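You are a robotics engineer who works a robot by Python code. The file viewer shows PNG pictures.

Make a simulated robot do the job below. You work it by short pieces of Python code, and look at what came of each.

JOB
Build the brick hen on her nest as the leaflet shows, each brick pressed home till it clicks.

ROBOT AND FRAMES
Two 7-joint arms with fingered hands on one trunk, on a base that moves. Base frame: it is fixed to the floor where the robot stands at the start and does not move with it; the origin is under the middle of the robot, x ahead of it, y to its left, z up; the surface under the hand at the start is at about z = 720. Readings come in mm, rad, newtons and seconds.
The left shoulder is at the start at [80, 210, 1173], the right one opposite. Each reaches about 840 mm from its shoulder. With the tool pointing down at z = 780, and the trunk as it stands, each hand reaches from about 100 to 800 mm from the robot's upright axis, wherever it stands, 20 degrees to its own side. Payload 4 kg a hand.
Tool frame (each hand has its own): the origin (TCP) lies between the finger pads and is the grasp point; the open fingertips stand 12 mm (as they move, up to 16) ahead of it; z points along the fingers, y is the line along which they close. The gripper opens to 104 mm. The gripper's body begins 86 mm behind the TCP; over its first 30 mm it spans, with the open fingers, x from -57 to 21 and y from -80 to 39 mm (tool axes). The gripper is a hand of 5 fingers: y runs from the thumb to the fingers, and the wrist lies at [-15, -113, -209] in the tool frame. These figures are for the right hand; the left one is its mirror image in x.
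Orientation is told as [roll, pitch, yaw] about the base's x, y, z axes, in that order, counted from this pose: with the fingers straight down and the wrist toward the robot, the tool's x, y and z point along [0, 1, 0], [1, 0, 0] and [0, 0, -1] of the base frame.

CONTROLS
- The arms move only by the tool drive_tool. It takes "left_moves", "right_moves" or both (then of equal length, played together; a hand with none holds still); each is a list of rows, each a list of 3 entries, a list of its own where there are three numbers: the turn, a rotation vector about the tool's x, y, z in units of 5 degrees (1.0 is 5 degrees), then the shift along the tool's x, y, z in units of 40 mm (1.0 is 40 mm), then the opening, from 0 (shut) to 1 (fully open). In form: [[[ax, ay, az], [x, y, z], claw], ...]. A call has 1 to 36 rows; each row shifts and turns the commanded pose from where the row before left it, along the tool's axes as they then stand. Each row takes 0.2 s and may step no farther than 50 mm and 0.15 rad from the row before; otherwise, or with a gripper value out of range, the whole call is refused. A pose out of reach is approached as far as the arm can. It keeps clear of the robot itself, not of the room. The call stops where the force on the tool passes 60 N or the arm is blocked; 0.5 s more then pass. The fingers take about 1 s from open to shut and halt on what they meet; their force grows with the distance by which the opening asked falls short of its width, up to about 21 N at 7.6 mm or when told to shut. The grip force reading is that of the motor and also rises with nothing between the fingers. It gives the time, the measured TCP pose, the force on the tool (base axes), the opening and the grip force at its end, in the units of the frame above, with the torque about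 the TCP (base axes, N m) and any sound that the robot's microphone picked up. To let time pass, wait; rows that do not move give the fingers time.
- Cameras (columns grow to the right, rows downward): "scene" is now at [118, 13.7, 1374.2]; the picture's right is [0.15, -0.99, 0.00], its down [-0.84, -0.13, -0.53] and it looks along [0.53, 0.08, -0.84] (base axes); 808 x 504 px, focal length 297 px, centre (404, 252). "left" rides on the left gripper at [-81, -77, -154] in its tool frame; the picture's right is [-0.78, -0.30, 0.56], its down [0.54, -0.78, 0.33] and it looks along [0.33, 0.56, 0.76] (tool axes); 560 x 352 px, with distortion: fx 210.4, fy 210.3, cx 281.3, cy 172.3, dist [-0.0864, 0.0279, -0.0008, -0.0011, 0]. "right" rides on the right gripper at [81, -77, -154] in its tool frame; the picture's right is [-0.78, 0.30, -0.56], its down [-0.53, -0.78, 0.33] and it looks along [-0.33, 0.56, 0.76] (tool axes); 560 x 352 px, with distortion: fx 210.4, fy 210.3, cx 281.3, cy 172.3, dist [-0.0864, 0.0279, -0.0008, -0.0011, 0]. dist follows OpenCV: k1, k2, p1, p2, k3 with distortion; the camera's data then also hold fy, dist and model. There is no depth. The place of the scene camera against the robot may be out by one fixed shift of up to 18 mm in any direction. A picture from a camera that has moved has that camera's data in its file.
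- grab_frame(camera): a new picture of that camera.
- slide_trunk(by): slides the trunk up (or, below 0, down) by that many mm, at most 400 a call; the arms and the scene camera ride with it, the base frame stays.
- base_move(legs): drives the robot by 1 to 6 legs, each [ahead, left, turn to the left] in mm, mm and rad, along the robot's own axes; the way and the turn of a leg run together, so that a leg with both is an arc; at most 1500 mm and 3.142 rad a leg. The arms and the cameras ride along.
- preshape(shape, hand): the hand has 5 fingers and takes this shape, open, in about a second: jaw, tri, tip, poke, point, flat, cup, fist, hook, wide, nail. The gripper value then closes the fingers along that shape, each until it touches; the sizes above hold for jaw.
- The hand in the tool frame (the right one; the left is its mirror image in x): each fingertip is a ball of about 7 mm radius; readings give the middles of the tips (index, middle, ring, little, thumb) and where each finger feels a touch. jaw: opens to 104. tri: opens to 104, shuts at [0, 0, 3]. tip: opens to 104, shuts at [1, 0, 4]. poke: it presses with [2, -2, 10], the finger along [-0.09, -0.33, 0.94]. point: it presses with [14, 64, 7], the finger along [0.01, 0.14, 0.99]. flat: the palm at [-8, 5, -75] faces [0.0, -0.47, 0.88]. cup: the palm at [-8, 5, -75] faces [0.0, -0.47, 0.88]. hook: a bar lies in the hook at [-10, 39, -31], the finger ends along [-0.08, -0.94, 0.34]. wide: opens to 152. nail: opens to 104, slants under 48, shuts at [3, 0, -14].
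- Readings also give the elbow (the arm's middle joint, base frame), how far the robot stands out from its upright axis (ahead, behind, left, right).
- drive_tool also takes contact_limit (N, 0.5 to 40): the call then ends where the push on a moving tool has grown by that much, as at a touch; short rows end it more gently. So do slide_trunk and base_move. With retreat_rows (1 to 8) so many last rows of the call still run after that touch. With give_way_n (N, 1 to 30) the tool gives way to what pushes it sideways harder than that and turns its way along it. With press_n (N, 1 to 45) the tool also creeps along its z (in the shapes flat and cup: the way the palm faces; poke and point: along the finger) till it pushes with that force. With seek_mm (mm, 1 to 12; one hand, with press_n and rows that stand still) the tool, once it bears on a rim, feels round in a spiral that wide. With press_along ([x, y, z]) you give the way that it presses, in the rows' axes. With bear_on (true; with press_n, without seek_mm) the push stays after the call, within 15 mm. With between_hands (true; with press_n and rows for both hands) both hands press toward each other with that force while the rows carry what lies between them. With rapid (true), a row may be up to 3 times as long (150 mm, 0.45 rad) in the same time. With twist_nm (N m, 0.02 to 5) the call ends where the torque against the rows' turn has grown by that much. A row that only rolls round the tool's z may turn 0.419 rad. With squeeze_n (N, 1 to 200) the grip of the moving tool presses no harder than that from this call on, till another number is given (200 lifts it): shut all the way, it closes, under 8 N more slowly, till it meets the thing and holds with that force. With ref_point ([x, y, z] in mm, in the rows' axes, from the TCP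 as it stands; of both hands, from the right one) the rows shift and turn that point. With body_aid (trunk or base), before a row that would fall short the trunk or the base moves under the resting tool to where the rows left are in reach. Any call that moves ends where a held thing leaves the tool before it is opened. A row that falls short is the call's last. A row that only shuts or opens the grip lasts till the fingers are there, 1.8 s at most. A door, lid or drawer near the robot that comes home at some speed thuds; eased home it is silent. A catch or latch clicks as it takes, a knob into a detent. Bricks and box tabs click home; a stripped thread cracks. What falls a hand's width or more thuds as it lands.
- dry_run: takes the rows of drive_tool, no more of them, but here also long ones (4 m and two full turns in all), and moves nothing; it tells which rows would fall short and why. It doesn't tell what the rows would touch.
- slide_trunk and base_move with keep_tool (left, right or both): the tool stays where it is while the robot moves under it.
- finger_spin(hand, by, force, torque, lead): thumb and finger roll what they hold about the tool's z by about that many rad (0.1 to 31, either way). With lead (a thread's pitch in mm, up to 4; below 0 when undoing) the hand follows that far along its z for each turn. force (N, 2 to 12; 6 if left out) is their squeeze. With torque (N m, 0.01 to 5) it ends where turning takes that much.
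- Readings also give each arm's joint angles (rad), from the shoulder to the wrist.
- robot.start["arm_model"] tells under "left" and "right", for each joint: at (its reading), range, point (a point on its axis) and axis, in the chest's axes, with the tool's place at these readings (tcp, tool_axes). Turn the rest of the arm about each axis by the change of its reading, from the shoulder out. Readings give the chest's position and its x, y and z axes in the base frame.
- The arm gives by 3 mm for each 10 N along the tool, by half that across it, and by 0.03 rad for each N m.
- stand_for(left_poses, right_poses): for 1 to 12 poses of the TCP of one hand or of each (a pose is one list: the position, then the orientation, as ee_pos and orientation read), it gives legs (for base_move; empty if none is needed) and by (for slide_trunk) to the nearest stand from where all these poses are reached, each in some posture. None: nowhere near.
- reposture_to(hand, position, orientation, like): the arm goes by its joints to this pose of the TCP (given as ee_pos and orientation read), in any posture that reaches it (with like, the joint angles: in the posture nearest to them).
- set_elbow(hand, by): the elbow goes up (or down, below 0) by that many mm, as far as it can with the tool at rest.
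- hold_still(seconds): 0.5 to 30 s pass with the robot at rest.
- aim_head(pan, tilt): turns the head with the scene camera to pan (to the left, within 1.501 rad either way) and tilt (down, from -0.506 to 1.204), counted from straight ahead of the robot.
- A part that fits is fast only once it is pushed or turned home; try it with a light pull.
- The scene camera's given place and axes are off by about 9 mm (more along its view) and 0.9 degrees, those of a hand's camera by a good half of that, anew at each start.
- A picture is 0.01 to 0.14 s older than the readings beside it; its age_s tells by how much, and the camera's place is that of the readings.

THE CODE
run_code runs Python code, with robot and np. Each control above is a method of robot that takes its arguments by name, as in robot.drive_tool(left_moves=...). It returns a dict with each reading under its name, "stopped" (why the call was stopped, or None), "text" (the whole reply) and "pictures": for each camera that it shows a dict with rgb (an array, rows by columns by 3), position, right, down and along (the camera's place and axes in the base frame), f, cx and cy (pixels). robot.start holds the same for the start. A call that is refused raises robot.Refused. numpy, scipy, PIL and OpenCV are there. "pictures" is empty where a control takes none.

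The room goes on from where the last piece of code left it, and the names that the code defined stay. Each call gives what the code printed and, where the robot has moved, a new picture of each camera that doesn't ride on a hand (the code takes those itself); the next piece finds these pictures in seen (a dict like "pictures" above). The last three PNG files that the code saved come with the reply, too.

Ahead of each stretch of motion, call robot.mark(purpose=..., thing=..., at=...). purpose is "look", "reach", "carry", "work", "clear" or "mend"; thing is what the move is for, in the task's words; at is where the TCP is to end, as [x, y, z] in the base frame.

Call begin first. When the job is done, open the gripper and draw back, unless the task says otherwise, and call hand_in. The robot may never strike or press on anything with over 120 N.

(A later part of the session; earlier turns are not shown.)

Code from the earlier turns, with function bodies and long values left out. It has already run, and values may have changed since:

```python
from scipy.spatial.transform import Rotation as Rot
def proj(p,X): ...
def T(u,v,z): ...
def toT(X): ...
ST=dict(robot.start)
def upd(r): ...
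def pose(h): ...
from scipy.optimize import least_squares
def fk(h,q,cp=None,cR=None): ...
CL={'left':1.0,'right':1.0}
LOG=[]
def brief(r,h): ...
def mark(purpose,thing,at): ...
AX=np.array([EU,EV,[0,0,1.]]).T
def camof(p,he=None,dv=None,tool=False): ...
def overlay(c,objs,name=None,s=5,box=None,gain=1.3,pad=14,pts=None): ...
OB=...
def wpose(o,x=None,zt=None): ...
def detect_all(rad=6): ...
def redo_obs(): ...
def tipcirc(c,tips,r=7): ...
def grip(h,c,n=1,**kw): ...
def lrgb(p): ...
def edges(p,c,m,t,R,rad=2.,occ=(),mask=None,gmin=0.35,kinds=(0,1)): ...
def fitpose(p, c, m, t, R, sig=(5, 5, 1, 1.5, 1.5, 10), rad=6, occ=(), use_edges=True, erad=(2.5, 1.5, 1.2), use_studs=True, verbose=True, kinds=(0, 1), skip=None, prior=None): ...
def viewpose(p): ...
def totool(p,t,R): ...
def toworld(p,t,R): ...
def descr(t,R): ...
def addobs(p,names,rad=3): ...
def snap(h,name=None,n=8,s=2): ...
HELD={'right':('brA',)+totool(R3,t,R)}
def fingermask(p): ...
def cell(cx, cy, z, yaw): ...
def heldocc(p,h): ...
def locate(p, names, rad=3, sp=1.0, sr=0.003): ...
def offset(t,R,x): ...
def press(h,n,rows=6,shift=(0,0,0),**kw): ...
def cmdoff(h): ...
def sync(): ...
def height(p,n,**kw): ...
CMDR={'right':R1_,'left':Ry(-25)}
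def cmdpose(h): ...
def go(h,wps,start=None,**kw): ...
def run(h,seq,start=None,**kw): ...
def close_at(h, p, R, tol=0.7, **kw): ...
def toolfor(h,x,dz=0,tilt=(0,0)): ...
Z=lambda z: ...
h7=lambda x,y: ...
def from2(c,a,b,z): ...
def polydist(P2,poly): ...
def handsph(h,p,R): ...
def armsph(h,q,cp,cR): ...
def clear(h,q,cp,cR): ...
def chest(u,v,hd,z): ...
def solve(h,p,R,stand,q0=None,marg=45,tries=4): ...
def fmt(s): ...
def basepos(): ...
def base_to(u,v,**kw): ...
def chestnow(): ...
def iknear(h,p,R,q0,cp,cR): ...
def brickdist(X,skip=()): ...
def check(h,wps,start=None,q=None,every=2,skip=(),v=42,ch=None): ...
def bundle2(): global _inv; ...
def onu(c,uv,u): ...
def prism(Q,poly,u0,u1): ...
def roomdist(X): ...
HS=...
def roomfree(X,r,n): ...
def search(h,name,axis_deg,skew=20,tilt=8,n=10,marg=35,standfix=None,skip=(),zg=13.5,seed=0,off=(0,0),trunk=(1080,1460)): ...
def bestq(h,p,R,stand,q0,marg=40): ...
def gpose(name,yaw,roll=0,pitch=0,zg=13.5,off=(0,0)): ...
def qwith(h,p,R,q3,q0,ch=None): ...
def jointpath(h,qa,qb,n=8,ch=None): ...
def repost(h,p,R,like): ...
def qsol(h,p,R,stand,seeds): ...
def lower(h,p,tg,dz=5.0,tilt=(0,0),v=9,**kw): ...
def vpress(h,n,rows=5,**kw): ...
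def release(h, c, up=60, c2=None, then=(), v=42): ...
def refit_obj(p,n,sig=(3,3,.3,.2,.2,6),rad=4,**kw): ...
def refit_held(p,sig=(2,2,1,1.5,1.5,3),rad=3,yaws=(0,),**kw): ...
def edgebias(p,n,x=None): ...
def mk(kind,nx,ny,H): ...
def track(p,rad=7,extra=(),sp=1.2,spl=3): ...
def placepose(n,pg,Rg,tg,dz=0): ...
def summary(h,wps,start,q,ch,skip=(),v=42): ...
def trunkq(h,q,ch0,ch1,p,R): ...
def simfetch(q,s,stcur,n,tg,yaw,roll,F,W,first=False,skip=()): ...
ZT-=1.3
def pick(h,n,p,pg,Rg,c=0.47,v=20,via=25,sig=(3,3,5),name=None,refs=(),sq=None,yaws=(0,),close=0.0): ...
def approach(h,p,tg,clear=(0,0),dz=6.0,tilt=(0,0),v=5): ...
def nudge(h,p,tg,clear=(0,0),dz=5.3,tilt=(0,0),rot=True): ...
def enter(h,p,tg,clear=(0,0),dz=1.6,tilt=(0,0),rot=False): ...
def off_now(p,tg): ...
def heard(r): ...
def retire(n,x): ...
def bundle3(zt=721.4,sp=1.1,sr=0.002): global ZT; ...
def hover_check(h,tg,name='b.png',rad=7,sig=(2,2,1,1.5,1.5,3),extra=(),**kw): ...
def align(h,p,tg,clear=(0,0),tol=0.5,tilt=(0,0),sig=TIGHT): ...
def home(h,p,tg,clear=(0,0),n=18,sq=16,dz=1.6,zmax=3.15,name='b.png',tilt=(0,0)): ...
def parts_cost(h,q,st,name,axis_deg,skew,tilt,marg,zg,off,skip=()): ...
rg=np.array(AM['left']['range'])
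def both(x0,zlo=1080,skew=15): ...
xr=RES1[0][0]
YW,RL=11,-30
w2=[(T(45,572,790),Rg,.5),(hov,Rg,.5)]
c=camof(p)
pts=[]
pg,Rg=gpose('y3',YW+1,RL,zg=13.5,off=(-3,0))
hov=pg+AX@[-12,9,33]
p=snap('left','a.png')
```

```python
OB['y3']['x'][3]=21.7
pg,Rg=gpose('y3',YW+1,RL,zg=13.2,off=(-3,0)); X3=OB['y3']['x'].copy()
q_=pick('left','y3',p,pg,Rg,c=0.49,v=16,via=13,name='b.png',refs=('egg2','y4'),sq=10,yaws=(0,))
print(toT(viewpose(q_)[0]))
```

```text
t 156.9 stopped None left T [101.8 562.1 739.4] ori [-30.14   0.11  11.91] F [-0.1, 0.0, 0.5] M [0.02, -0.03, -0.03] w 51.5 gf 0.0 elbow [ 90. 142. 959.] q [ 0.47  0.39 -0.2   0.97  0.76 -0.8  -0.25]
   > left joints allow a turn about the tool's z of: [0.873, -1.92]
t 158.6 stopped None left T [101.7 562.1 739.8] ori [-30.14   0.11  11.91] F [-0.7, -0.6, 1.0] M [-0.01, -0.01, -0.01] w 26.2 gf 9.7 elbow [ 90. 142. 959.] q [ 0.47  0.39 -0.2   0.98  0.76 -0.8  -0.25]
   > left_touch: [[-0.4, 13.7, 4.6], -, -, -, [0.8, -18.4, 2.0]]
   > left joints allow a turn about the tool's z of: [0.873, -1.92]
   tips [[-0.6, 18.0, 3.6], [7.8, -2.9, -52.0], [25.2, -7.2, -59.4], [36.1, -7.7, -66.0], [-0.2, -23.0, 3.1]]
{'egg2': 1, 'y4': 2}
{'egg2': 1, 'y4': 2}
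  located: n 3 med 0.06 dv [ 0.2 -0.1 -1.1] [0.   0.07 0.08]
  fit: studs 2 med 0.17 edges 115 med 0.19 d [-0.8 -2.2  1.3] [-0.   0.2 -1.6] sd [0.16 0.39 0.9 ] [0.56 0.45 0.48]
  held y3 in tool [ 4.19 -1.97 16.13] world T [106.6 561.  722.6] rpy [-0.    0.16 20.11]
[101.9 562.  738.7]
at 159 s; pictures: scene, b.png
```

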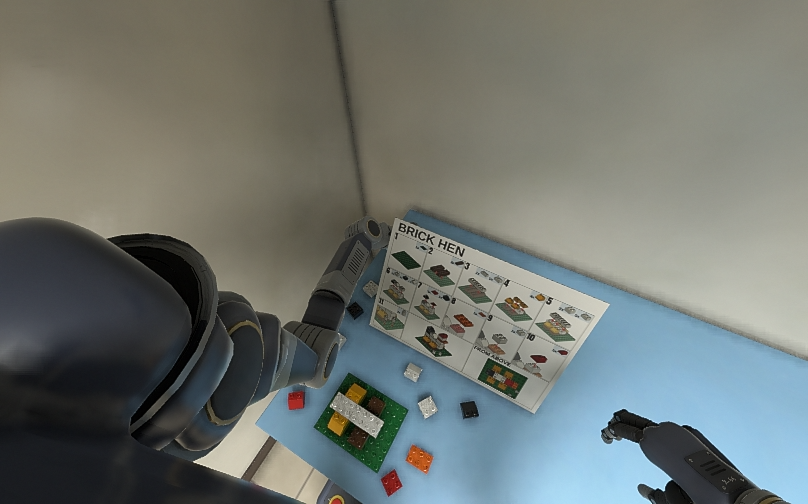

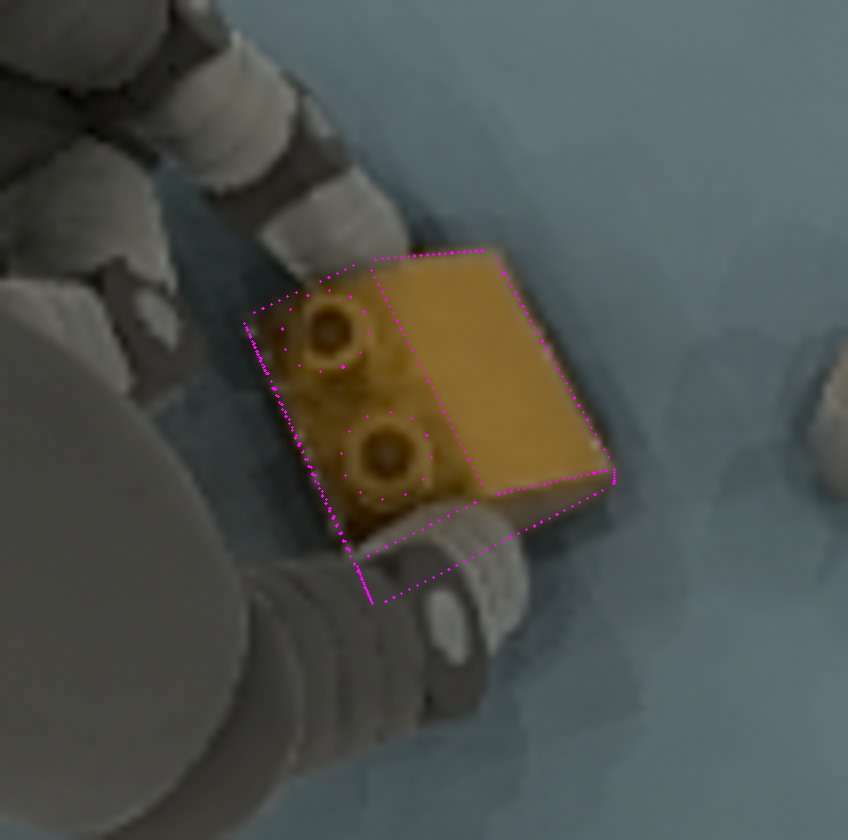

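```python
print([l for l in LOG[-1].split('\n') if l.startswith(('trunk','stands','robot x','chest'))])
retire('y3',X3)
def one(h,q0,st0,name,axis,skew,marg,zg,off,zlo=1085,fix=False):
    lo=np.r_[rg[:,0]+.2,340,-400,-70,zlo]; hi=np.r_[rg[:,1]-.2,1000,10,70,1460]; lo[3]=0.55
    def f(x,txt=False):
        st=np.array(st0,float) if fix else x[7:]; hd=np.radians(st[2]); col=st[1]-55*np.cos(hd)+100*abs(np.sin(hd))
        A=parts_cost(h,x[:7],st,name,axis,skew,6,marg,zg,off)
        if txt: return A
        return np.r_[A[0],max(0,col+55)/3,(x[7:]-st0)/[300,300,60,100]]
    s=least_squares(f,np.clip(np.r_[q0,st0],lo+1e-3,hi-1e-3),bounds=(lo,hi),x_scale=[1]*7+[200,200,30,200],max_nfev=80); A=f(s.x,True)
    print('cost %.2f'%s.cost,'stand',s.x[7:].round()); print(A[1]); return s.x,A
for sk in (12,16,20):
    for zlo in (1090,1120):
        x,A=one('right',xr[:7],(480,-30,18,1100),'y4',178.4,sk,33,12,(-3,0),zlo)
```

```text
['trunk travel left (down, up): [-617.0, 223.0]', 'robot x, y, heading: [264.3, 121.3, -0.367]', 'stands out: [628.0, 270.0, 399.0, 388.0]', 'chest position: [269.8, 121.5, 1242.7]', 'chest axes: [[0.9353, -0.354, -0.0017], [0.354, 0.9353, -0.0003], [0.0017, -0.0004, 1.0]]']
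cost 0.77 stand [ 533.  -72.   38. 1090.]
right err 0 hand 46(13) arm 27 wall 68 tab 11 brick 126 y [-0.24 -0.97 -0.06] z [-0.71  0.22 -0.67]
     q [ 0.6   1.09 -1.2   0.59  1.99 -1.37 -2.8 ] el [650. 384. 944.] wr [463. 613. 893.]
cost 5.92 stand [ 533.  -71.   39. 1120.]
right err 1 hand 48(13) arm 16 wall 75 tab 11 brick 126 y [-0.26 -0.96 -0.08] z [-0.67  0.24 -0.7 ]
     q [ 0.61  1.06 -1.24  0.59  1.97 -1.31 -2.8 ] el [647. 383. 967.] wr [457. 606. 902.]
cost 0.08 stand [ 506.  -54.   28. 1090.]
right err 0 hand 43(13) arm 33 wall 78 tab 11 brick 125 y [-0.3  -0.95 -0.04] z [-0.73  0.26 -0.63]
     q [ 0.46  1.05 -1.18  0.63  2.   -1.31 -2.8 ] el [661. 374. 935.] wr [474. 604. 884.]
cost 1.68 stand [ 540.  -72.   38. 1120.]
right err 0 hand 46(13) arm 21 wall 81 tab 11 brick 124 y [-0.31 -0.95 -0.07] z [-0.69  0.27 -0.67]
     q [ 0.6   1.04 -1.23  0.6   1.99 -1.26 -2.8 ] el [656. 377. 962.] wr [465. 600. 895.]
cost 0.06 stand [ 488.  -37.   20. 1095.]
right err 0 hand 38(13) arm 33 wall 98 tab 8 brick 123 y [-0.36 -0.93 -0.09] z [-0.73  0.34 -0.59]
     q [ 0.31  0.97 -1.04  0.7   1.85 -1.24 -2.8 ] el [669. 351. 917.] wr [482. 583. 881.]
cost 0.19 stand [ 542.  -67.   35. 1120.]
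right err 0 hand 43(13) arm 31 wall 95 tab 9 brick 122 y [-0.36 -0.93 -0.08] z [-0.7   0.33 -0.63]
     q [ 0.55  1.01 -1.26  0.65  2.03 -1.16 -2.8 ] el [674. 372. 957.] wr [475. 586. 889.]
at 159 s; pictures: none, as the robot has not moved
```

```python
vp=viewpose(q_); Rg=vp[1]
OB['y3']['held']=True
n_,t_,R_=HELD['left']; bt,bR=toworld(q_,t_,R_); 
xs=np.array([150,243,0,20.1]); dz0=bt[2]-ZT
pd,Rd=toolfor('left',xs,dz0*0.5+0.3); print(toT(pd))
w4=[(vp[0]+AX@[-4,7,30],Rg,0),(T(30,577,785),Rg,0),(T(-15,545,812),Rg,0),(T(-15,330,830),Rg,0),(T(10,235,830),Rd,0),(pd+AX@[-15,-8,70],Rd,0),(pd+[0,0,6],Rd,0)]
qq=check('left',w4,vp,None,2,['y3'])
```

```text
[145.2 244.  738.3]
1 [ 63. 573. 777.] err 0 hand 23(18) arm 56 wall 103 tab 57 brick 35(2 blue) q [ 0.53  0.47 -0.19  0.98  0.75 -0.91 -0.25] el [ 78. 157. 967.]
3 [ -4. 544. 806.] err 0 hand 49(18) arm 121 wall 70 tab 86 brick 72(2 blue) q [ 0.68  0.5  -0.15  1.05  0.78 -1.1  -0.35] el [ 60. 151. 970.]
5 [-15. 461. 819.] err 0 hand 77(18) arm 166 wall 60 tab 99 brick 90(4 w22c) q [ 0.82  0.3  -0.1   1.35  0.76 -1.29 -0.41] el [ 89. 101. 950.]
7 [-14. 376. 826.] err 0 hand 81(1) arm 213 wall 60 tab 106 brick 95(4 blk) q [ 0.95  0.11 -0.02  1.58  0.78 -1.46 -0.53] el [130.  63. 942.]
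9 [ -5. 292. 830.] err 0 hand 92(0) arm 261 wall 69 tab 110 brick 94(4 w23b) q [ 1.06 -0.06  0.1   1.76  0.81 -1.64 -0.69] el [174.  39. 944.]
11 [ 50. 237. 823.] err 0 hand 85(2) arm 285 wall 124 tab 103 brick 84(2 blk) q [ 1.11 -0.32  0.16  1.92  0.86 -1.65 -0.82] el [242.   8. 964.]
13 [125. 239. 788.] err 0 hand 52(3) arm 250 wall 199 tab 68 brick 44(4 y2) q [ 1.11 -0.58  0.02  1.94  0.84 -1.39 -0.9 ] el [ 302.  -25. 1002.]
15 [145. 244. 744.] err 0 hand 27(3) arm 221 wall 219 tab 24 brick 26(10 w23b) q [ 1.11 -0.6  -0.03  1.8   0.84 -1.24 -1.  ] el [ 306.  -28. 1006.]
at 159 s; pictures: none, as the robot has not moved
```

```python
x,A=one('right',xr[:7],(505,-50,26,1095),'y4',178.4,17,34,12.5,(-4,0),1090)
S4=tuple(x[7:]); qg=x[:7]; pgr,Rgr=A[2],A[3]; ch4=chest(*S4); ch4h=chest(*S4[:3],1242)
sh=fk('right',qg,*ch4)[2][1]; print('shoulder',toT(sh), 'tcp',toT(pgr))
def swing(ang,up,pull):
    Rz=Rot.from_euler('z',np.radians(-ang)).as_matrix(); d=pgr-sh; d[:2]*=1-pull/np.linalg.norm(d[:2]); return sh+Rz@d+[0,0,up],Rz@Rgr
qq=qg.copy()
for ang,up,pull in [(0,0,0),(0.5,20,0),(2,38,0),(6,42,0),(10,45,5),(15,50,15),(20,55,25),(26,60,40)]:
    a,R=swing(ang,up,pull); qq=iknear('right',a,R,qq,*ch4); X,r,a2,b,pts=armsph('right',qq,*ch4); d1,d2,d3=roomfree(X,r,len(HS))
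    print(ang,toT(a).round(),'err %.0f hand %.0f(%d) arm %.0f wall %.0f tab %.0f'%(np.linalg.norm(a-a2),d1[:20].min(),d1[:20].argmin(),d1[20:].min(),d2.min(),d3.min()),qq.round(2),toT(pts[3]).round())
qpre=qq
print('right joint path, trunk high'); jointpath('right',np.array(ST['right_joint angles']),qpre,8,ch4h)
wl=[(vp[0]+AX@[-4,7,30],Rg,0),(T(30,577,785),Rg,0),(T(-15,550,815),Rg,0),(T(-20,440,950),Rg,0)]
ql=check('left',wl,vp,None,2,['y3'])
st0=np.r_[basepos()[0],basepos()[1],1242]
for s_ in (0,.25,.5,.75,1,2):
    st=st0+(np.r_[S4[:3],1242]-st0)*min(s_,1)
    if s_==2: st=np.array(S4)
    for h,q in (('left',ql),('right',np.array(ST['right_joint angles']) if s_<2 else qpre)):
        X,r,a,b,pts=armsph(h,q,*chest(*st)); d=roomfree(X,r,len(HS)); print(s_,h,toT(a).round(),[float(x.min().round()) for x in d],(brickdist(X)[0]-r).min().round(),toT(pts[3]).round())
```

```text
cost 0.05 stand [ 512.  -53.   28. 1090.]
right err 0 hand 41(13) arm 34 wall 84 tab 10 brick 123 y [-0.31 -0.95 -0.06] z [-0.74  0.28 -0.61]
     q [ 0.43  1.01 -1.07  0.66  1.9  -1.3  -2.8 ] el [665. 366. 922.] wr [477. 597. 882.]
shoulder [ 660.9  116.4 1090.2] tcp [295.5 546.9 735.7]
0 [296. 547. 736.] err 0 hand 41(13) arm 34 wall 84 tab 10 [ 0.43  1.01 -1.07  0.66  1.9  -1.3  -2.8 ] [665. 366. 922.]
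0.5 [299. 550. 756.] err 0 hand 43(13) arm 37 wall 83 tab 30 [ 0.47  1.02 -1.08  0.72  1.89 -1.3  -2.74] [673. 368. 927.]
2 [311. 559. 774.] err 0 hand 44(13) arm 46 wall 78 tab 48 [ 0.51  1.04 -1.08  0.76  1.89 -1.31 -2.7 ] [684. 370. 931.]
6 [342. 583. 778.] err 0 hand 48(13) arm 68 wall 68 tab 52 [ 0.58  1.04 -1.07  0.77  1.88 -1.32 -2.68] [702. 368. 932.]
10 [378. 600. 781.] err 0 hand 51(6) arm 93 wall 64 tab 55 [ 0.67  1.03 -1.07  0.81  1.87 -1.32 -2.66] [724. 362. 929.]
15 [426. 613. 786.] err 0 hand 66(6) arm 126 wall 67 tab 60 [ 0.8   1.01 -1.06  0.89  1.83 -1.33 -2.62] [753. 348. 923.]
20 [473. 622. 791.] err 0 hand 93(6) arm 158 wall 74 tab 65 [ 0.92  0.99 -1.05  0.96  1.81 -1.34 -2.59] [779. 332. 917.]
26 [531. 625. 796.] err 0 hand 127(3) arm 195 wall 80 tab 70 [ 1.06  0.93 -0.99  1.05  1.72 -1.38 -2.54] [801. 305. 902.]
right joint path, trunk high
  0.12 [558. 356. 925.] hand 50 arm 214 wall 330 brick 170 el [656.  90. 943.]
  0.25 [524. 402. 937.] hand 13 arm 184 wall 299 brick 175 el [666. 130. 942.]
  0.38 [496. 441. 950.] hand -11 arm 161 wall 259 brick 193 el [682. 168. 947.]
  0.50 [476. 476. 960.] hand -12 arm 147 wall 218 brick 222 el [700. 204. 957.]
  0.62 [467. 509. 964.] hand 1 arm 146 wall 181 brick 254 el [723. 237. 974.]
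  0.75 [471. 544. 962.] hand 18 arm 155 wall 147 brick 252 el [748. 265. 996.]
  0.88 [491. 582. 956.] hand 42 arm 178 wall 117 brick 257 el [ 774.  288. 1022.]
  1.00 [531. 625. 948.] hand 84 arm 212 wall 80 brick 279 el [ 801.  305. 1054.]
1 [ 63. 573. 777.] err 0 hand 23(18) arm 56 wall 103 tab 57 brick 35(2 blue) q [ 0.53  0.47 -0.19  0.98  0.75 -0.91 -0.25] el [ 78. 157. 967.]
3 [ -3. 551. 815.] err 0 hand 49(18) arm 119 wall 72 tab 95 brick 79(2 blue) q [ 0.67  0.52 -0.15  1.05  0.77 -1.1  -0.32] el [ 57. 156. 972.]
5 [-15. 498. 880.] err 0 hand 85(18) arm 165 wall 59 tab 160 brick 140(32 w23a) q [ 0.77  0.44 -0.13  1.38  0.73 -1.36 -0.24] el [ 63. 132. 963.]
7 [-20. 449. 938.] err 0 hand 87(1) arm 209 wall 55 tab 176 brick 138(32 w23a) q [ 0.85  0.41 -0.1   1.62  0.75 -1.6  -0.17] el [ 62. 121. 960.]
8 [-20. 440. 950.] err 0 hand 88(1) arm 214 wall 54 tab 176 brick 139(32 w23a) q [ 0.87  0.42 -0.09  1.66  0.76 -1.64 -0.15] el [ 61. 121. 960.]
0 left [-16. 440. 950.] [84.0, 58.0, 176.0] 137.0 [ 64. 121. 960.]
0 right [594. 246. 918.] [130.0, 417.0, 165.0] 146.0 [522.  -3. 949.]
0.25 left [-30. 385. 950.] [110.0, 60.0, 176.0] 133.0 [ 88.  78. 960.]
0.25 right [599. 268. 918.] [117.0, 396.0, 165.0] 145.0 [558.  12. 949.]
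0.5 left [-39. 323. 950.] [141.0, 70.0, 176.0] 133.0 [116.  33. 960.]
0.5 right [600. 285. 918.] [106.0, 379.0, 165.0] 150.0 [591.  26. 949.]
0.75 left [-40. 256. 950.] [181.0, 82.0, 176.0] 145.0 [150. -13. 960.]
0.75 right [598. 297. 918.] [99.0, 369.0, 165.0] 161.0 [621.  38. 949.]
1 left [-34. 184. 950.] [228.0, 91.0, 176.0] 168.0 [188. -59. 960.]
1 right [595. 304. 918.] [93.0, 364.0, 165.0] 173.0 [650.  50. 949.]
2 left [-34. 184. 798.] [172.0, 91.0, 24.0] 55.0 [188. -59. 808.]
2 right [531. 625. 796.] [127.0, 80.0, 70.0] 200.0 [801. 305. 902.]
at 159 s; pictures: none, as the robot has not moved
```

```python
wl=[(vp[0]+AX@[-4,7,30],Rg,0),(T(30,577,785),Rg,0),(T(-15,550,815),Rg,0),(T(-20,440,890),Rg,0),(T(15,385,955),Rg,0)]
ql=summary('left',wl,vp,np.array(ST['left_joint angles']),chestnow(),['y3'])
jointpath('right',np.array(ST['right_joint angles']),qpre,8)
def arc(st0,st1,s_):
    # a leg with way and turn together: constant velocity in the robot's own axes
    a0=np.radians(st0[2]); da=np.radians(st1[2]-st0[2]); R2=lambda a:np.array([[np.cos(a),-np.sin(a)],[np.sin(a),np.cos(a)]])
    M=lambda a:(np.eye(2) if abs(a)<1e-6 else np.array([[np.sin(a),-(1-np.cos(a))],[1-np.cos(a),np.sin(a)]])/a)
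    d=R2(-a0)@(np.array(st1[:2])-st0[:2]); w=np.linalg.solve(M(da),d)
    return np.r_[st0[:2]+R2(a0)@M(da*s_)@w*s_,st0[2]+np.degrees(da)*s_,st0[3]],w,d
for s_ in (0,.25,.5,.75,1,2):
    st,w,d=arc(st0,S4,min(s_,1))
    if s_==2: st=np.array(S4)
    for h,q in (('left',ql),('right',qpre)):
        X,r,a,b,pts=armsph(h,q,*chest(*st)); dd=roomfree(X,r,len(HS)); print(s_,st.round(),h,toT(a).round(),[float(x.min().round()) for x in dd],(brickdist(X)[0]-r).min().round(),toT(pts[3]).round())
print(w,d)
```

```text
err 0 leaf 23 wall 57 brick 24 body 143 lim 0.27(j6) step 0.18 q [ 0.9   0.24 -0.07  1.91  0.77 -1.74 -0.14] el [ 99.  87. 947.]
  0.12 [583. 313. 925.] hand 86 arm 274 wall 367 brick 137 el [544.  32. 943.]
  0.25 [574. 369. 937.] hand 52 arm 248 wall 328 brick 140 el [572.  62. 942.]
  0.38 [568. 417. 950.] hand 27 arm 228 wall 293 brick 152 el [603.  89. 947.]
  0.50 [567. 457. 960.] hand 18 arm 218 wall 262 brick 174 el [637. 112. 958.]
  0.62 [575. 491. 964.] hand 20 arm 218 wall 226 brick 205 el [672. 130. 974.]
  0.75 [595. 520. 962.] hand 45 arm 229 wall 195 brick 243 el [707. 143. 996.]
  0.88 [631. 544. 956.] hand 86 arm 253 wall 170 brick 285 el [ 741.  151. 1023.]
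  1.00 [686. 562. 948.] hand 139 arm 287 wall 152 brick 330 el [ 773.  153. 1055.]
0 [ 3.520e+02 -2.800e+01 -1.000e+00  1.242e+03] left [ 19. 385. 955.] [62.0, 93.0, 162.0] 116.0 [101.  86. 946.]
0 [ 3.520e+02 -2.800e+01 -1.000e+00  1.242e+03] right [691. 559. 948.] [143.0, 156.0, 222.0] 331.0 [ 776.  149. 1054.]
0.25 [ 391.  -42.    7. 1242.] left [  9. 327. 955.] [99.0, 100.0, 162.0] 117.0 [128.  41. 946.]
0.25 [ 391.  -42.    7. 1242.] right [654. 583. 948.] [122.0, 129.0, 222.0] 344.0 [ 789.  187. 1054.]
0.5 [ 431.  -51.   14. 1242.] left [  7. 268. 955.] [142.0, 116.0, 162.0] 128.0 [160.  -1. 946.]
0.5 [ 431.  -51.   14. 1242.] right [615. 602. 948.] [105.0, 108.0, 222.0] 337.0 [ 798.  225. 1054.]
0.75 [ 471.  -55.   21. 1242.] left [ 11. 210. 955.] [187.0, 134.0, 162.0] 146.0 [196. -39. 946.]
0.75 [ 471.  -55.   21. 1242.] right [574. 616. 948.] [91.0, 91.0, 222.0] 309.0 [ 802.  265. 1054.]
1 [ 512.  -53.   28. 1242.] left [ 23. 152. 955.] [231.0, 148.0, 162.0] 173.0 [238. -72. 946.]
1 [ 512.  -53.   28. 1242.] right [531. 625. 948.] [84.0, 80.0, 222.0] 279.0 [ 801.  305. 1054.]
2 [ 512.  -53.   28. 1090.] left [ 23. 152. 803.] [163.0, 148.0, 10.0] 47.0 [238. -72. 794.]
2 [ 512.  -53.   28. 1090.] right [531. 625. 796.] [127.0, 80.0, 70.0] 200.0 [801. 305. 902.]
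[151.62093273 -62.80952218] [160.74147927 -23.40631574]
at 159 s; pictures: none, as the robot has not moved
```

```python
mark('carry','yellow slope',T(15,385,955))
go('left',wl,start=vp,v=36)
qq=qpre.copy()
for ang,up,pull in [(32,60,45),(38,62,50),(44,62,55)]:
    a,R=swing(ang,up,pull); qq=iknear('right',a,R,qq,*ch4); print(ang,toT(a).round(),qq.round(2)); 
qpre=qq
jointpath('right',np.array(ST['right_joint angles']),qpre,8)
for s_ in (0,.5,1,2):
    st,w,d=arc(st0,S4,min(s_,1))
    if s_==2: st=np.array(S4)
    for h,q in (('left',np.array(ST['left_joint angles'])),('right',qpre)):
        X,r,a,b,pts=armsph(h,q,*chest(*st)); dd=roomfree(X,r,len(HS)); print(s_,st.round(),h,toT(a).round(),[float(x.min().round()) for x in dd],(brickdist(X)[0]-r).min().round(),toT(pts[3]).round())
p=snap('left','b.png')
```

```text
t 161.5 stopped None left T [ 16.3 385.  955.1] ori [-29.62   0.06  12.13] F [0.0, 0.3, -0.6] M [0.01, -0.01, 0.05] w 26.0 gf 10.3 elbow [102.  86. 943.] q [ 0.88  0.23 -0.04  1.93  0.76 -1.74 -0.14]
   > left_touch: [[-0.8, 13.6, 3.9], -, -, -, [-0.2, -18.2, 2.3]]
   > left joints allow a turn about the tool's z of: [3.142, -0.873]
   err [ 1.3 -0.   0.1] [-0.11  0.45 -0.11]
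32 [586. 631. 796.] [ 1.15  0.88 -0.9   1.07  1.64 -1.42 -2.52]
38 [640. 631. 798.] [ 1.25  0.85 -0.85  1.1   1.59 -1.45 -2.51]
44 [694. 625. 798.] [ 1.34  0.82 -0.79  1.13  1.54 -1.49 -2.5 ]
  0.12 [599. 304. 920.] hand 98 arm 285 wall 374 brick 137 el [541.  30. 943.]
  0.25 [611. 353. 928.] hand 81 arm 266 wall 339 brick 138 el [566.  56. 942.]
  0.38 [627. 396. 937.] hand 77 arm 256 wall 310 brick 148 el [597.  77. 944.]
  0.50 [650. 431. 945.] hand 89 arm 259 wall 283 brick 166 el [630.  92. 952.]
  0.62 [680. 459. 951.] hand 116 arm 272 wall 262 brick 193 el [666. 101. 964.]
  0.75 [719. 478. 953.] hand 154 arm 296 wall 243 brick 226 el [702. 103. 981.]
  0.88 [769. 488. 952.] hand 202 arm 328 wall 233 brick 264 el [ 736.   98. 1002.]
  1.00 [830. 486. 949.] hand 259 arm 364 wall 236 brick 304 el [ 768.   87. 1027.]
0 [ 3.520e+02 -2.800e+01 -1.000e+00  1.242e+03] left [ 21. 383. 957.] [61.0, 96.0, 162.0] 116.0 [104.  86. 946.]
0 [ 3.520e+02 -2.800e+01 -1.000e+00  1.242e+03] right [834. 482. 950.] [263.0, 240.0, 224.0] 306.0 [ 771.   83. 1027.]
0.5 [ 431.  -51.   14. 1242.] left [  9. 266. 957.] [142.0, 120.0, 162.0] 127.0 [162.  -0. 946.]
0.5 [ 431.  -51.   14. 1242.] right [773. 562. 950.] [220.0, 154.0, 224.0] 333.0 [ 809.  160. 1027.]
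1 [ 512.  -53.   28. 1242.] left [ 26. 151. 957.] [232.0, 152.0, 162.0] 172.0 [240. -70. 946.]
1 [ 512.  -53.   28. 1242.] right [694. 625. 950.] [180.0, 86.0, 224.0] 364.0 [ 828.  244. 1027.]
2 [ 512.  -53.   28. 1090.] left [ 26. 151. 805.] [163.0, 152.0, 10.0] 48.0 [240. -70. 794.]
2 [ 512.  -53.   28. 1090.] right [694. 625. 798.] [210.0, 86.0, 72.0] 264.0 [828. 244. 875.]
at 162 s; pictures: scene, b.png
```

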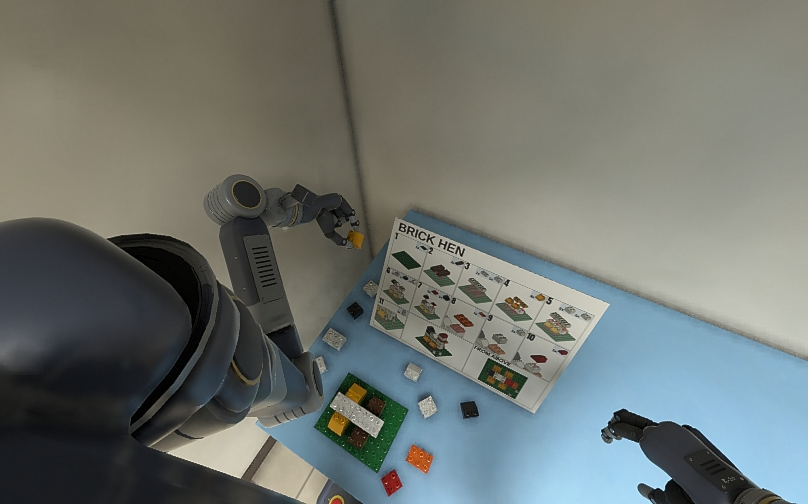

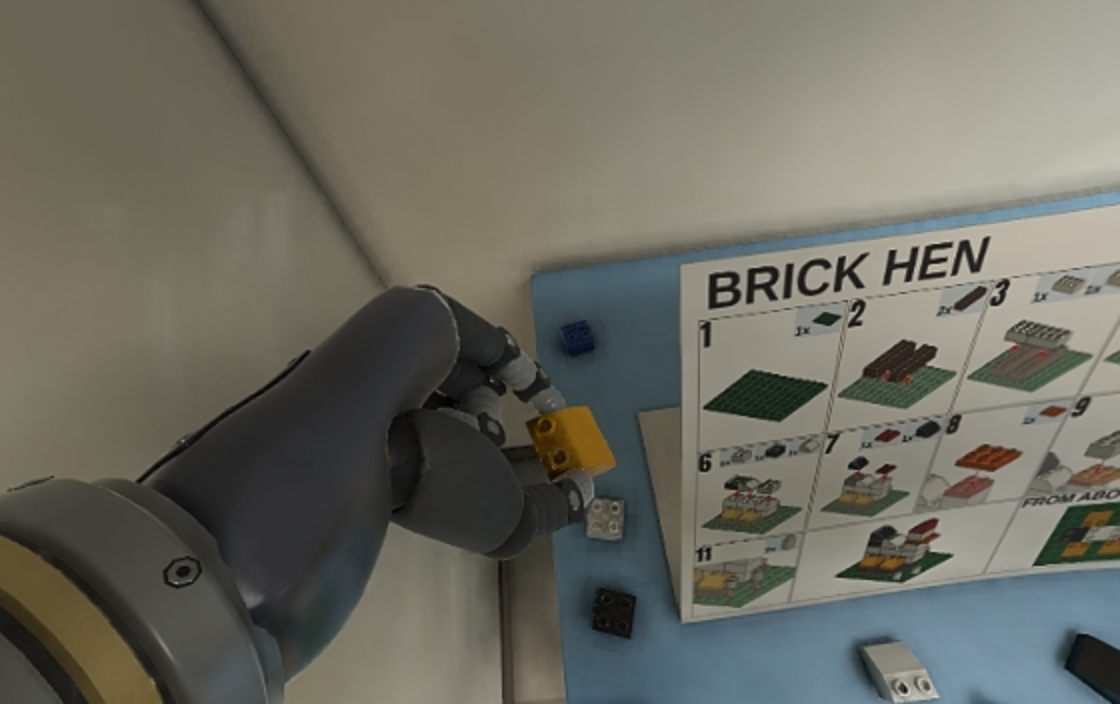

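```python
qq=qpre.copy(); a,R=swing(36,61,48); qpre=iknear('right',a,R,qq,*ch4)
jointpath('right',np.array(ST['right_joint angles']),qpre,8)
mark('reach','yellow slope',pgr)
r=upd(robot.preshape(shape='tip',hand='right')); CL['right']=1.0
a,R,_=fk('right',qpre)
repost('right',a,R,qpre)
def base_arc(u,v,hd):
    b,h0=basepos(); st0=np.r_[b,h0,0]; _,w,d=arc(st0,(u,v,hd),1); da=np.radians(hd-h0)
    r=upd(robot.base_move(legs=[[float(w[1]),float(-w[0]),float(da)]])); LOG.append(r['text'])
    print('base',basepos(),'stopped',r['stopped']); brief(r,'left'); brief(r,'right')
    for h in ('left','right'): CMDR[h]=Rot.from_euler('z',np.radians(basepos()[1]-h0)).as_matrix()@CMDR[h]
    return r
assert abs(np.array(ST['right_joint angles'])-qpre).max()<0.25
base_arc(*S4[:3])
p=snap('right','b.png')
```

```text
0.12 [594. 306. 920.] hand 94 arm 281 wall 372 brick 137 el [542.  30. 943.]
  0.25 [598. 357. 928.] hand 70 arm 263 wall 336 brick 138 el [568.  57. 942.]
  0.38 [607. 403. 937.] hand 59 arm 252 wall 303 brick 148 el [598.  81. 945.]
  0.50 [620. 442. 946.] hand 61 arm 250 wall 274 brick 167 el [630.  99. 953.]
  0.62 [641. 474. 951.] hand 79 arm 259 wall 248 brick 194 el [665. 113. 966.]
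  0.75 [672. 499. 953.] hand 110 arm 276 wall 220 brick 228 el [700. 120. 984.]
  0.88 [714. 516. 951.] hand 153 arm 303 wall 202 brick 266 el [ 734.  122. 1006.]
  1.00 [770. 525. 948.] hand 207 arm 338 wall 193 brick 307 el [ 767.  119. 1033.]
t 165.5 stopped None right T [769.  526.1 948.1] ori [-52.08   3.38  97.51] F [-0.2, -0.2, -0.3] M [0.02, 0.01, 0.03] w 98.6 gf 0.1 elbow [ 756.  124. 1024.] q [ 1.16  0.82 -0.73  1.1   1.51 -1.51 -2.51]
   > left_touch: [[-1.2, 13.8, 4.6], -, -, -, [-0.1, -18.2, 3.0]]
base (array([512. , -47.6]), np.float64(28.234930234266113)) stopped None
t 167.2 stopped None left T [ 24.4 153.7 954.7] ori [-29.56  -0.06  40.38] F [-0.7, -0.2, -0.1] M [0.0, -0.06, 0.0] w 24.4 gf 10.1 elbow [238. -68. 946.] q [ 0.88  0.24 -0.04  1.92  0.76 -1.74 -0.15]
   > left_touch: [[-0.4, 14.3, 3.4], -, -, -, [0.1, -17.7, 3.3]]
t 167.2 stopped None right T [619.9 634.9 947.4] ori [-52.14   3.61 125.75] F [-0.5, 0.1, 0.3] M [-0.03, 0.04, -0.03] w 98.6 gf 0.1 elbow [ 797.  276. 1026.] q [ 1.16  0.82 -0.73  1.1   1.51 -1.51 -2.51]
   > left_touch: [[-0.4, 14.3, 3.4], -, -, -, [0.1, -17.7, 3.3]]
at 167 s; pictures: scene, b.png
```

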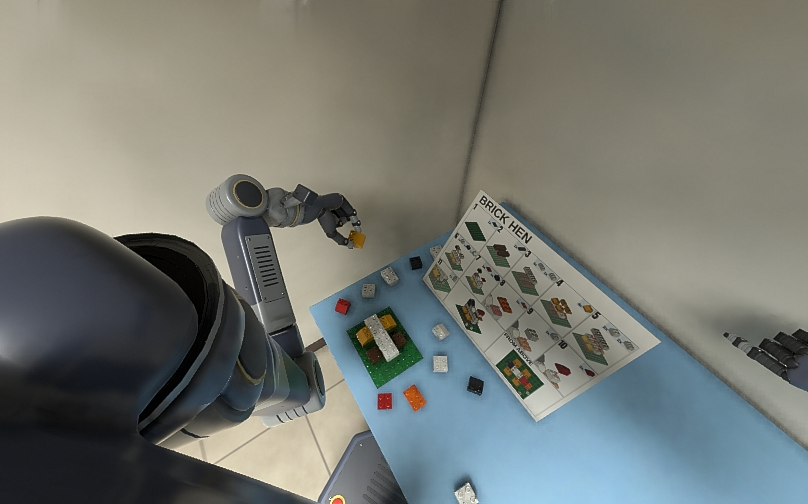

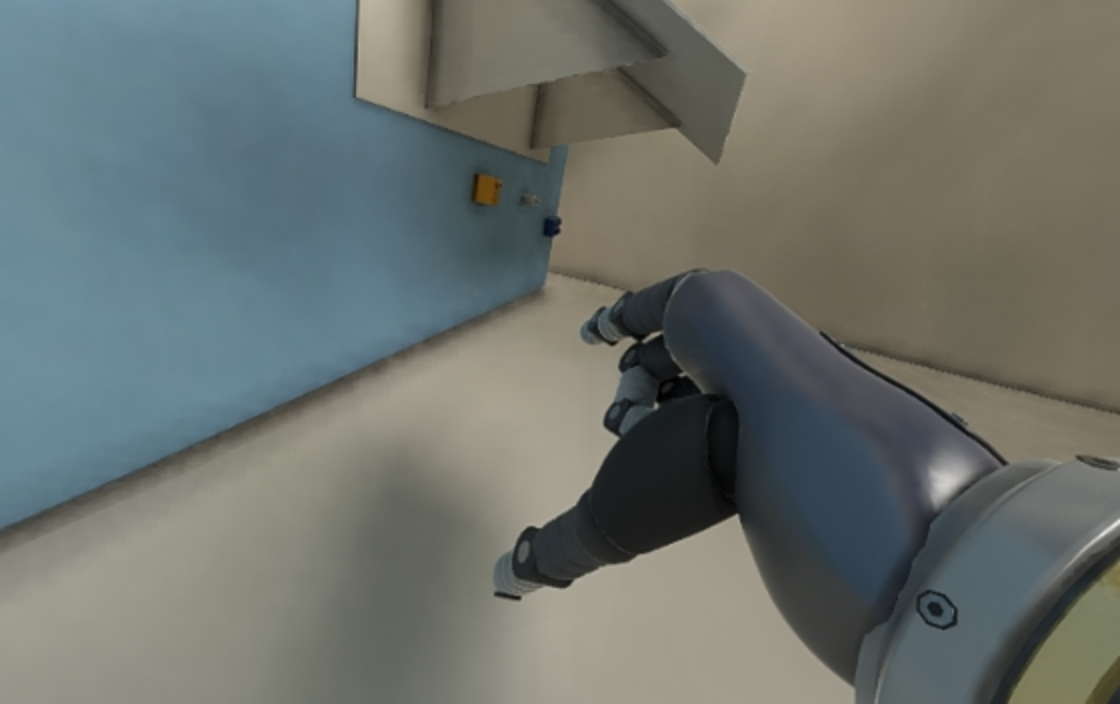

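```python
def boardpts(c):
    pts=[]
    for a,b in [((83,310,720),(83,456,984)),((507,310,720),(507,456,984)),((83,456,984),(507,456,984)),((167,487,720),(167,430,935)),((420,487,720),(420,430,935)),((83,496,722),(507,496,722))]:
        for s_ in np.linspace(0,1,25):
            X=T(*(np.array(a)*(1-s_)+np.array(b)*s_)); d=X-c['position']
            if d@c['along']/np.linalg.norm(d)>0.5: pts.append(proj(c,X))
    return pts
c=camof(p); overlay(c,[(OB[n]['m'],wpose(OB[n])) for n in ('y4','blue','egg2')],'a.png',s=4,box=(150,0,400,160),pts=boardpts(c))
r=upd(robot.slide_trunk(by=-150)); brief(r,'left'); brief(r,'right'); print(toT(chestnow()[0]))
p=snap('right','b.png')
```

```text
t 169.6 stopped None left T [ 22.7 153.2 806.7] ori [-29.56  -0.06  40.38] F [-0.6, -0.6, 0.0] M [-0.03, 0.03, 0.02] w 24.4 gf 10.0 elbow [237. -68. 795.] q [ 0.87  0.23 -0.03  1.93  0.76 -1.75 -0.15]
   > left_touch: [[-1.4, 14.0, 4.2], -, -, -, [-0.4, -18.0, 2.3]]
t 169.6 stopped None right T [617.5 633.6 799.7] ori [-52.2    3.44 125.81] F [-0.6, 0.3, 0.1] M [0.0, 0.0, -0.01] w 98.6 gf 0.0 elbow [800. 277. 875.] q [ 1.16  0.82 -0.73  1.11  1.51 -1.51 -2.51]
   > left_touch: [[-1.4, 14.0, 4.2], -, -, -, [-0.4, -18.0, 2.3]]
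[ 509.7  -47.5 1093.3]
at 170 s; pictures: scene, a.png, b.png
```

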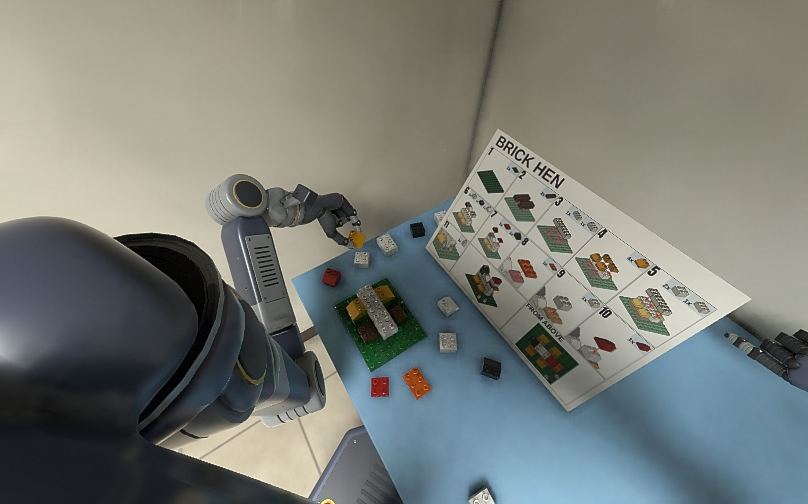

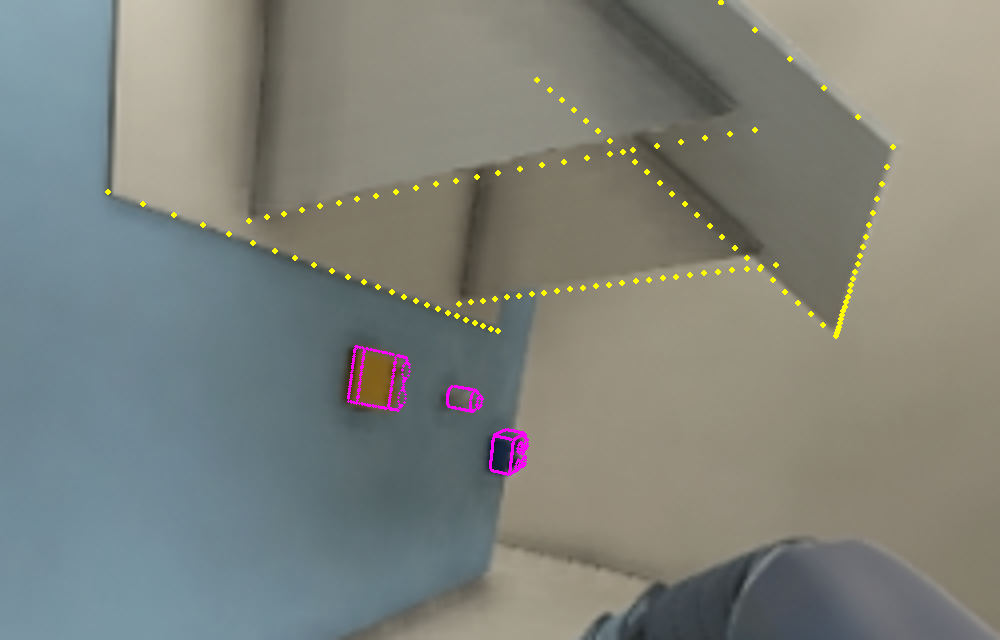

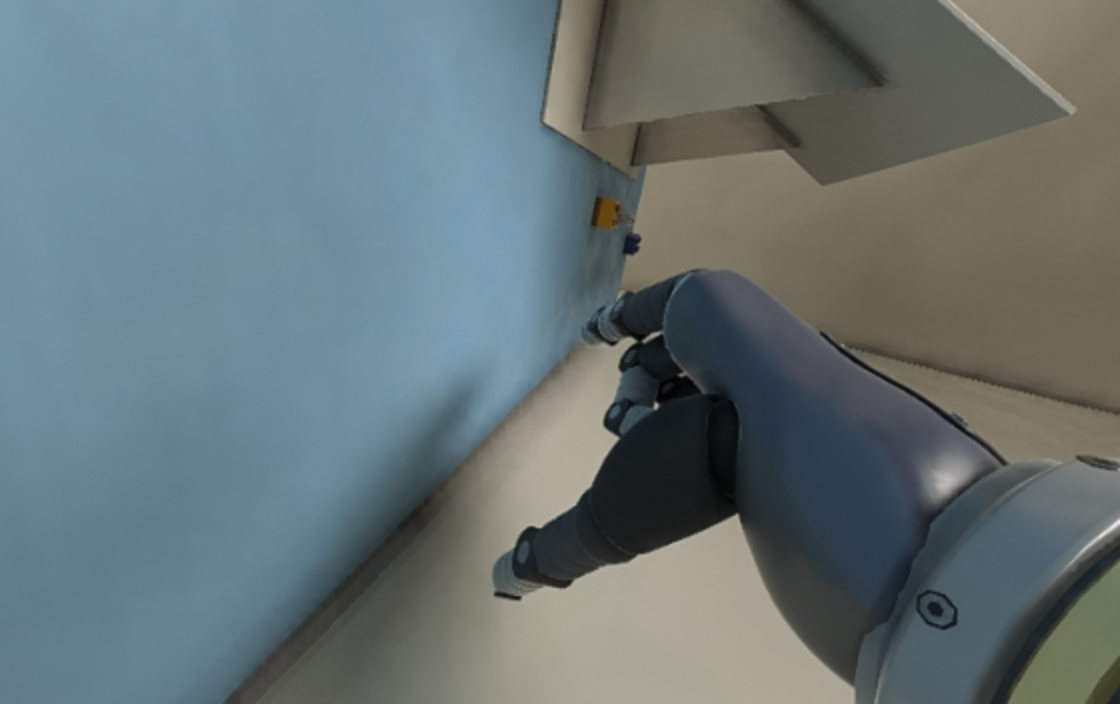

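```python
x,A=one('right',qg,tuple(np.r_[toT(chestnow()[0])[:2]+[1.5,-2.6],basepos()[1],chestnow()[0][2]]),'y4',178.4,17,34,12.5,(-4,0),1085,fix=True)
qg=x[:7]; pgr,Rgr=A[2],A[3]; sh=fk('right',qg)[2][1]
wr=[swing(26,58,38)+(.8,),swing(16,50,18)+(.6,),swing(8,40,8)+(.56,),(pgr+AX@[34,4,30],swing(1.5,0,0)[1],.56)]
qh=check('right',wr,None,None,1,['y4'])
check('right',[(pgr+AX@[10,0,12],Rgr,.5),(pgr,Rgr,.5)],(wr[-1][0],wr[-1][1]),qh,1,['y4'],v=15)
go('right',wr,dry=True)
```

```text
cost 0.74 stand [ 511.  -50.   28. 1093.]
right err 0 hand 40(13) arm 34 wall 86 tab 9 brick 124 y [-0.31 -0.95 -0.08] z [-0.74  0.29 -0.6 ]
     q [ 0.44  0.97 -1.02  0.69  1.83 -1.3  -2.8 ] el [664. 362. 916.] wr [477. 595. 882.]
0 [597. 632. 798.] err 0 hand 156(13) arm 228 wall 75 tab 73 brick 258(29 w22d) q [ 1.12  0.82 -0.74  1.1   1.51 -1.5  -2.51] el [793. 281. 877.]
1 [560. 629. 796.] err 0 hand 139(13) arm 205 wall 77 tab 70 brick 257(29 w22d) q [ 1.05  0.82 -0.76  1.09  1.52 -1.48 -2.53] el [782. 291. 879.]
2 [520. 625. 793.] err 0 hand 119(3) arm 179 wall 80 tab 66 brick 256(29 w22d) q [ 0.96  0.84 -0.77  1.06  1.54 -1.46 -2.55] el [769. 303. 882.]
3 [479. 620. 789.] err 0 hand 93(6) arm 153 wall 80 tab 63 brick 256(29 w22d) q [ 0.87  0.86 -0.78  1.01  1.56 -1.45 -2.58] el [753. 317. 887.]
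4 [439. 613. 786.] err 0 hand 69(6) arm 126 wall 73 tab 59 brick 255(29 w22d) q [ 0.77  0.89 -0.79  0.95  1.58 -1.44 -2.61] el [735. 331. 893.]
5 [400. 601. 781.] err 0 hand 50(6) arm 100 wall 71 tab 54 brick 219(2 egg2) q [ 0.68  0.9  -0.79  0.9   1.59 -1.42 -2.63] el [716. 340. 896.]
6 [364. 582. 775.] err 0 hand 37(6) arm 76 wall 75 tab 48 brick 186(2 egg2) q [ 0.6   0.91 -0.81  0.87  1.61 -1.42 -2.66] el [698. 346. 898.]
7 [339. 561. 768.] err 0 hand 27(13) arm 58 wall 83 tab 42 brick 164(2 egg2) q [ 0.54  0.9  -0.82  0.86  1.62 -1.42 -2.68] el [686. 346. 897.]
8 [330. 551. 766.] err 0 hand 23(13) arm 51 wall 87 tab 39 brick 157(2 egg2) q [ 0.52  0.9  -0.82  0.86  1.62 -1.42 -2.69] el [681. 346. 896.]
0 [325. 550. 762.] err 0 hand 25(13) arm 48 wall 87 tab 36 brick 152(2 egg2) q [ 0.5   0.9  -0.82  0.84  1.62 -1.41 -2.7 ] el [677. 347. 897.]
1 [316. 549. 755.] err 0 hand 28(13) arm 42 wall 86 tab 28 brick 143(2 egg2) q [ 0.47  0.91 -0.82  0.8   1.63 -1.4  -2.73] el [669. 349. 898.]
2 [307. 548. 747.] err 0 hand 33(13) arm 36 wall 85 tab 21 brick 134(2 egg2) q [ 0.44  0.92 -0.82  0.75  1.64 -1.39 -2.76] el [661. 350. 900.]
3 [298. 547. 739.] err 0 hand 38(13) arm 30 wall 86 tab 12 brick 126(2 egg2) q [ 0.4   0.92 -0.81  0.71  1.64 -1.37 -2.78] el [654. 351. 901.]
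4 [296. 547. 736.] err 0 hand 40(13) arm 28 wall 86 tab 9 brick 124(2 egg2) q [ 0.39  0.92 -0.81  0.69  1.65 -1.36 -2.79] el [651. 351. 901.]
DRY 9 every row is in reach
right fingertips at the last pose, as now bent (base frame): [[775.0, -22.0, 760.0], [798.0, -86.0, 802.0], [800.0, -85.0, 820.0], [802.0, -83.0, 833.0], [863.0, -98.0, 769.0]]
at 170 s; pictures: scene
```

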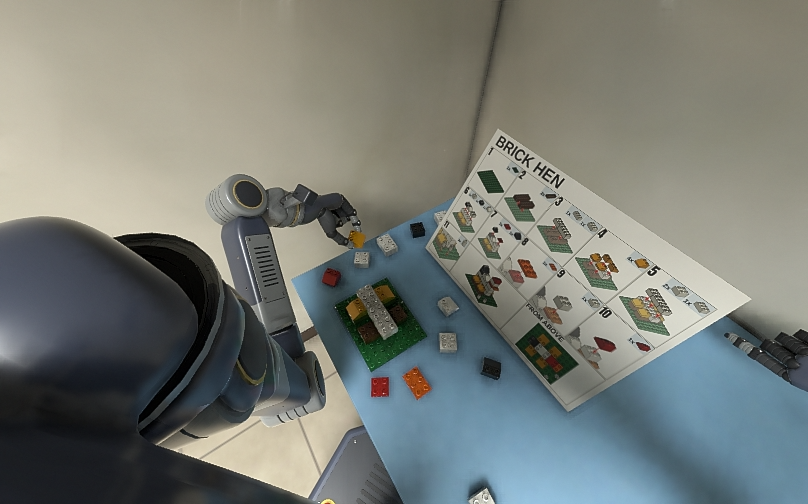

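```python
CMDR['right']=pose('right')[1]
wr[-1]=(pgr+AX@[34,7,29],swing(1.5,0,0)[1],.56)
go('right',wr,v=36)
p=snap('right','a.png'); locate(p,['y4','egg2','blue'],rad=5,sp=2)
overlay(camof(p),[(OB[n]['m'],wpose(OB[n])) for n in ('y4','blue','egg2')],'b.png',s=6,pad=50,pts=tipcirc(camof(p),p['tips']@viewpose(p)[1].T+viewpose(p)[0]))
print(toT(viewpose(p)[0]),toT(camof(p)['position']))
check('right',[(pgr+AX@[10,0,12],Rgr,.5),(pgr,Rgr,.5)],None,None,1,['y4'],v=15)
```

```text
t 172.7 stopped None right T [329.8 554.4 764.3] ori [-52.83   4.7  160.47] F [0.5, 1.2, 0.8] M [-0.01, -0.04, -0.02] w 58.3 gf 0.0 elbow [678. 342. 892.] q [ 0.52  0.9  -0.81  0.87  1.61 -1.43 -2.69]
   > left_touch: [[-1.1, 13.0, 3.7], -, -, -, [0.5, -17.8, 2.5]]
   > right joints allow a turn about the tool's z of: [2.269, -0.698]
   err [ 0.3  0.6 -0.4] [ 0.11  0.06 -0.09]
{'y4': 1, 'egg2': 0, 'blue': 0}
{'y4': 1, 'egg2': 0, 'blue': 0}
  located: n 1 med 0.02 dv [-0.  -1.4  0.3] [-0.    0.    0.01]
[329.8 553.1 764.6] [514.5 563.5 797.5]
0 [325. 553. 761.] err 0 hand 26(13) arm 49 wall 84 tab 35 brick 152(2 egg2) q [ 0.5   0.91 -0.81  0.83  1.61 -1.42 -2.7 ] el [675. 348. 896.]
1 [316. 550. 754.] err 0 hand 29(13) arm 43 wall 85 tab 28 brick 143(2 egg2) q [ 0.47  0.91 -0.81  0.8   1.62 -1.41 -2.73] el [668. 349. 896.]
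2 [307. 548. 747.] err 0 hand 33(13) arm 36 wall 85 tab 20 brick 134(2 egg2) q [ 0.44  0.92 -0.81  0.76  1.63 -1.4  -2.75] el [661. 350. 897.]
3 [298. 547. 739.] err 0 hand 38(13) arm 30 wall 86 tab 12 brick 126(2 egg2) q [ 0.41  0.92 -0.8   0.72  1.63 -1.38 -2.77] el [654. 350. 898.]
4 [296. 547. 736.] err 0 hand 40(13) arm 29 wall 86 tab 9 brick 124(2 egg2) q [ 0.4   0.92 -0.8   0.7   1.63 -1.37 -2.78] el [651. 351. 898.]
at 173 s; pictures: scene, a.png, b.png
```

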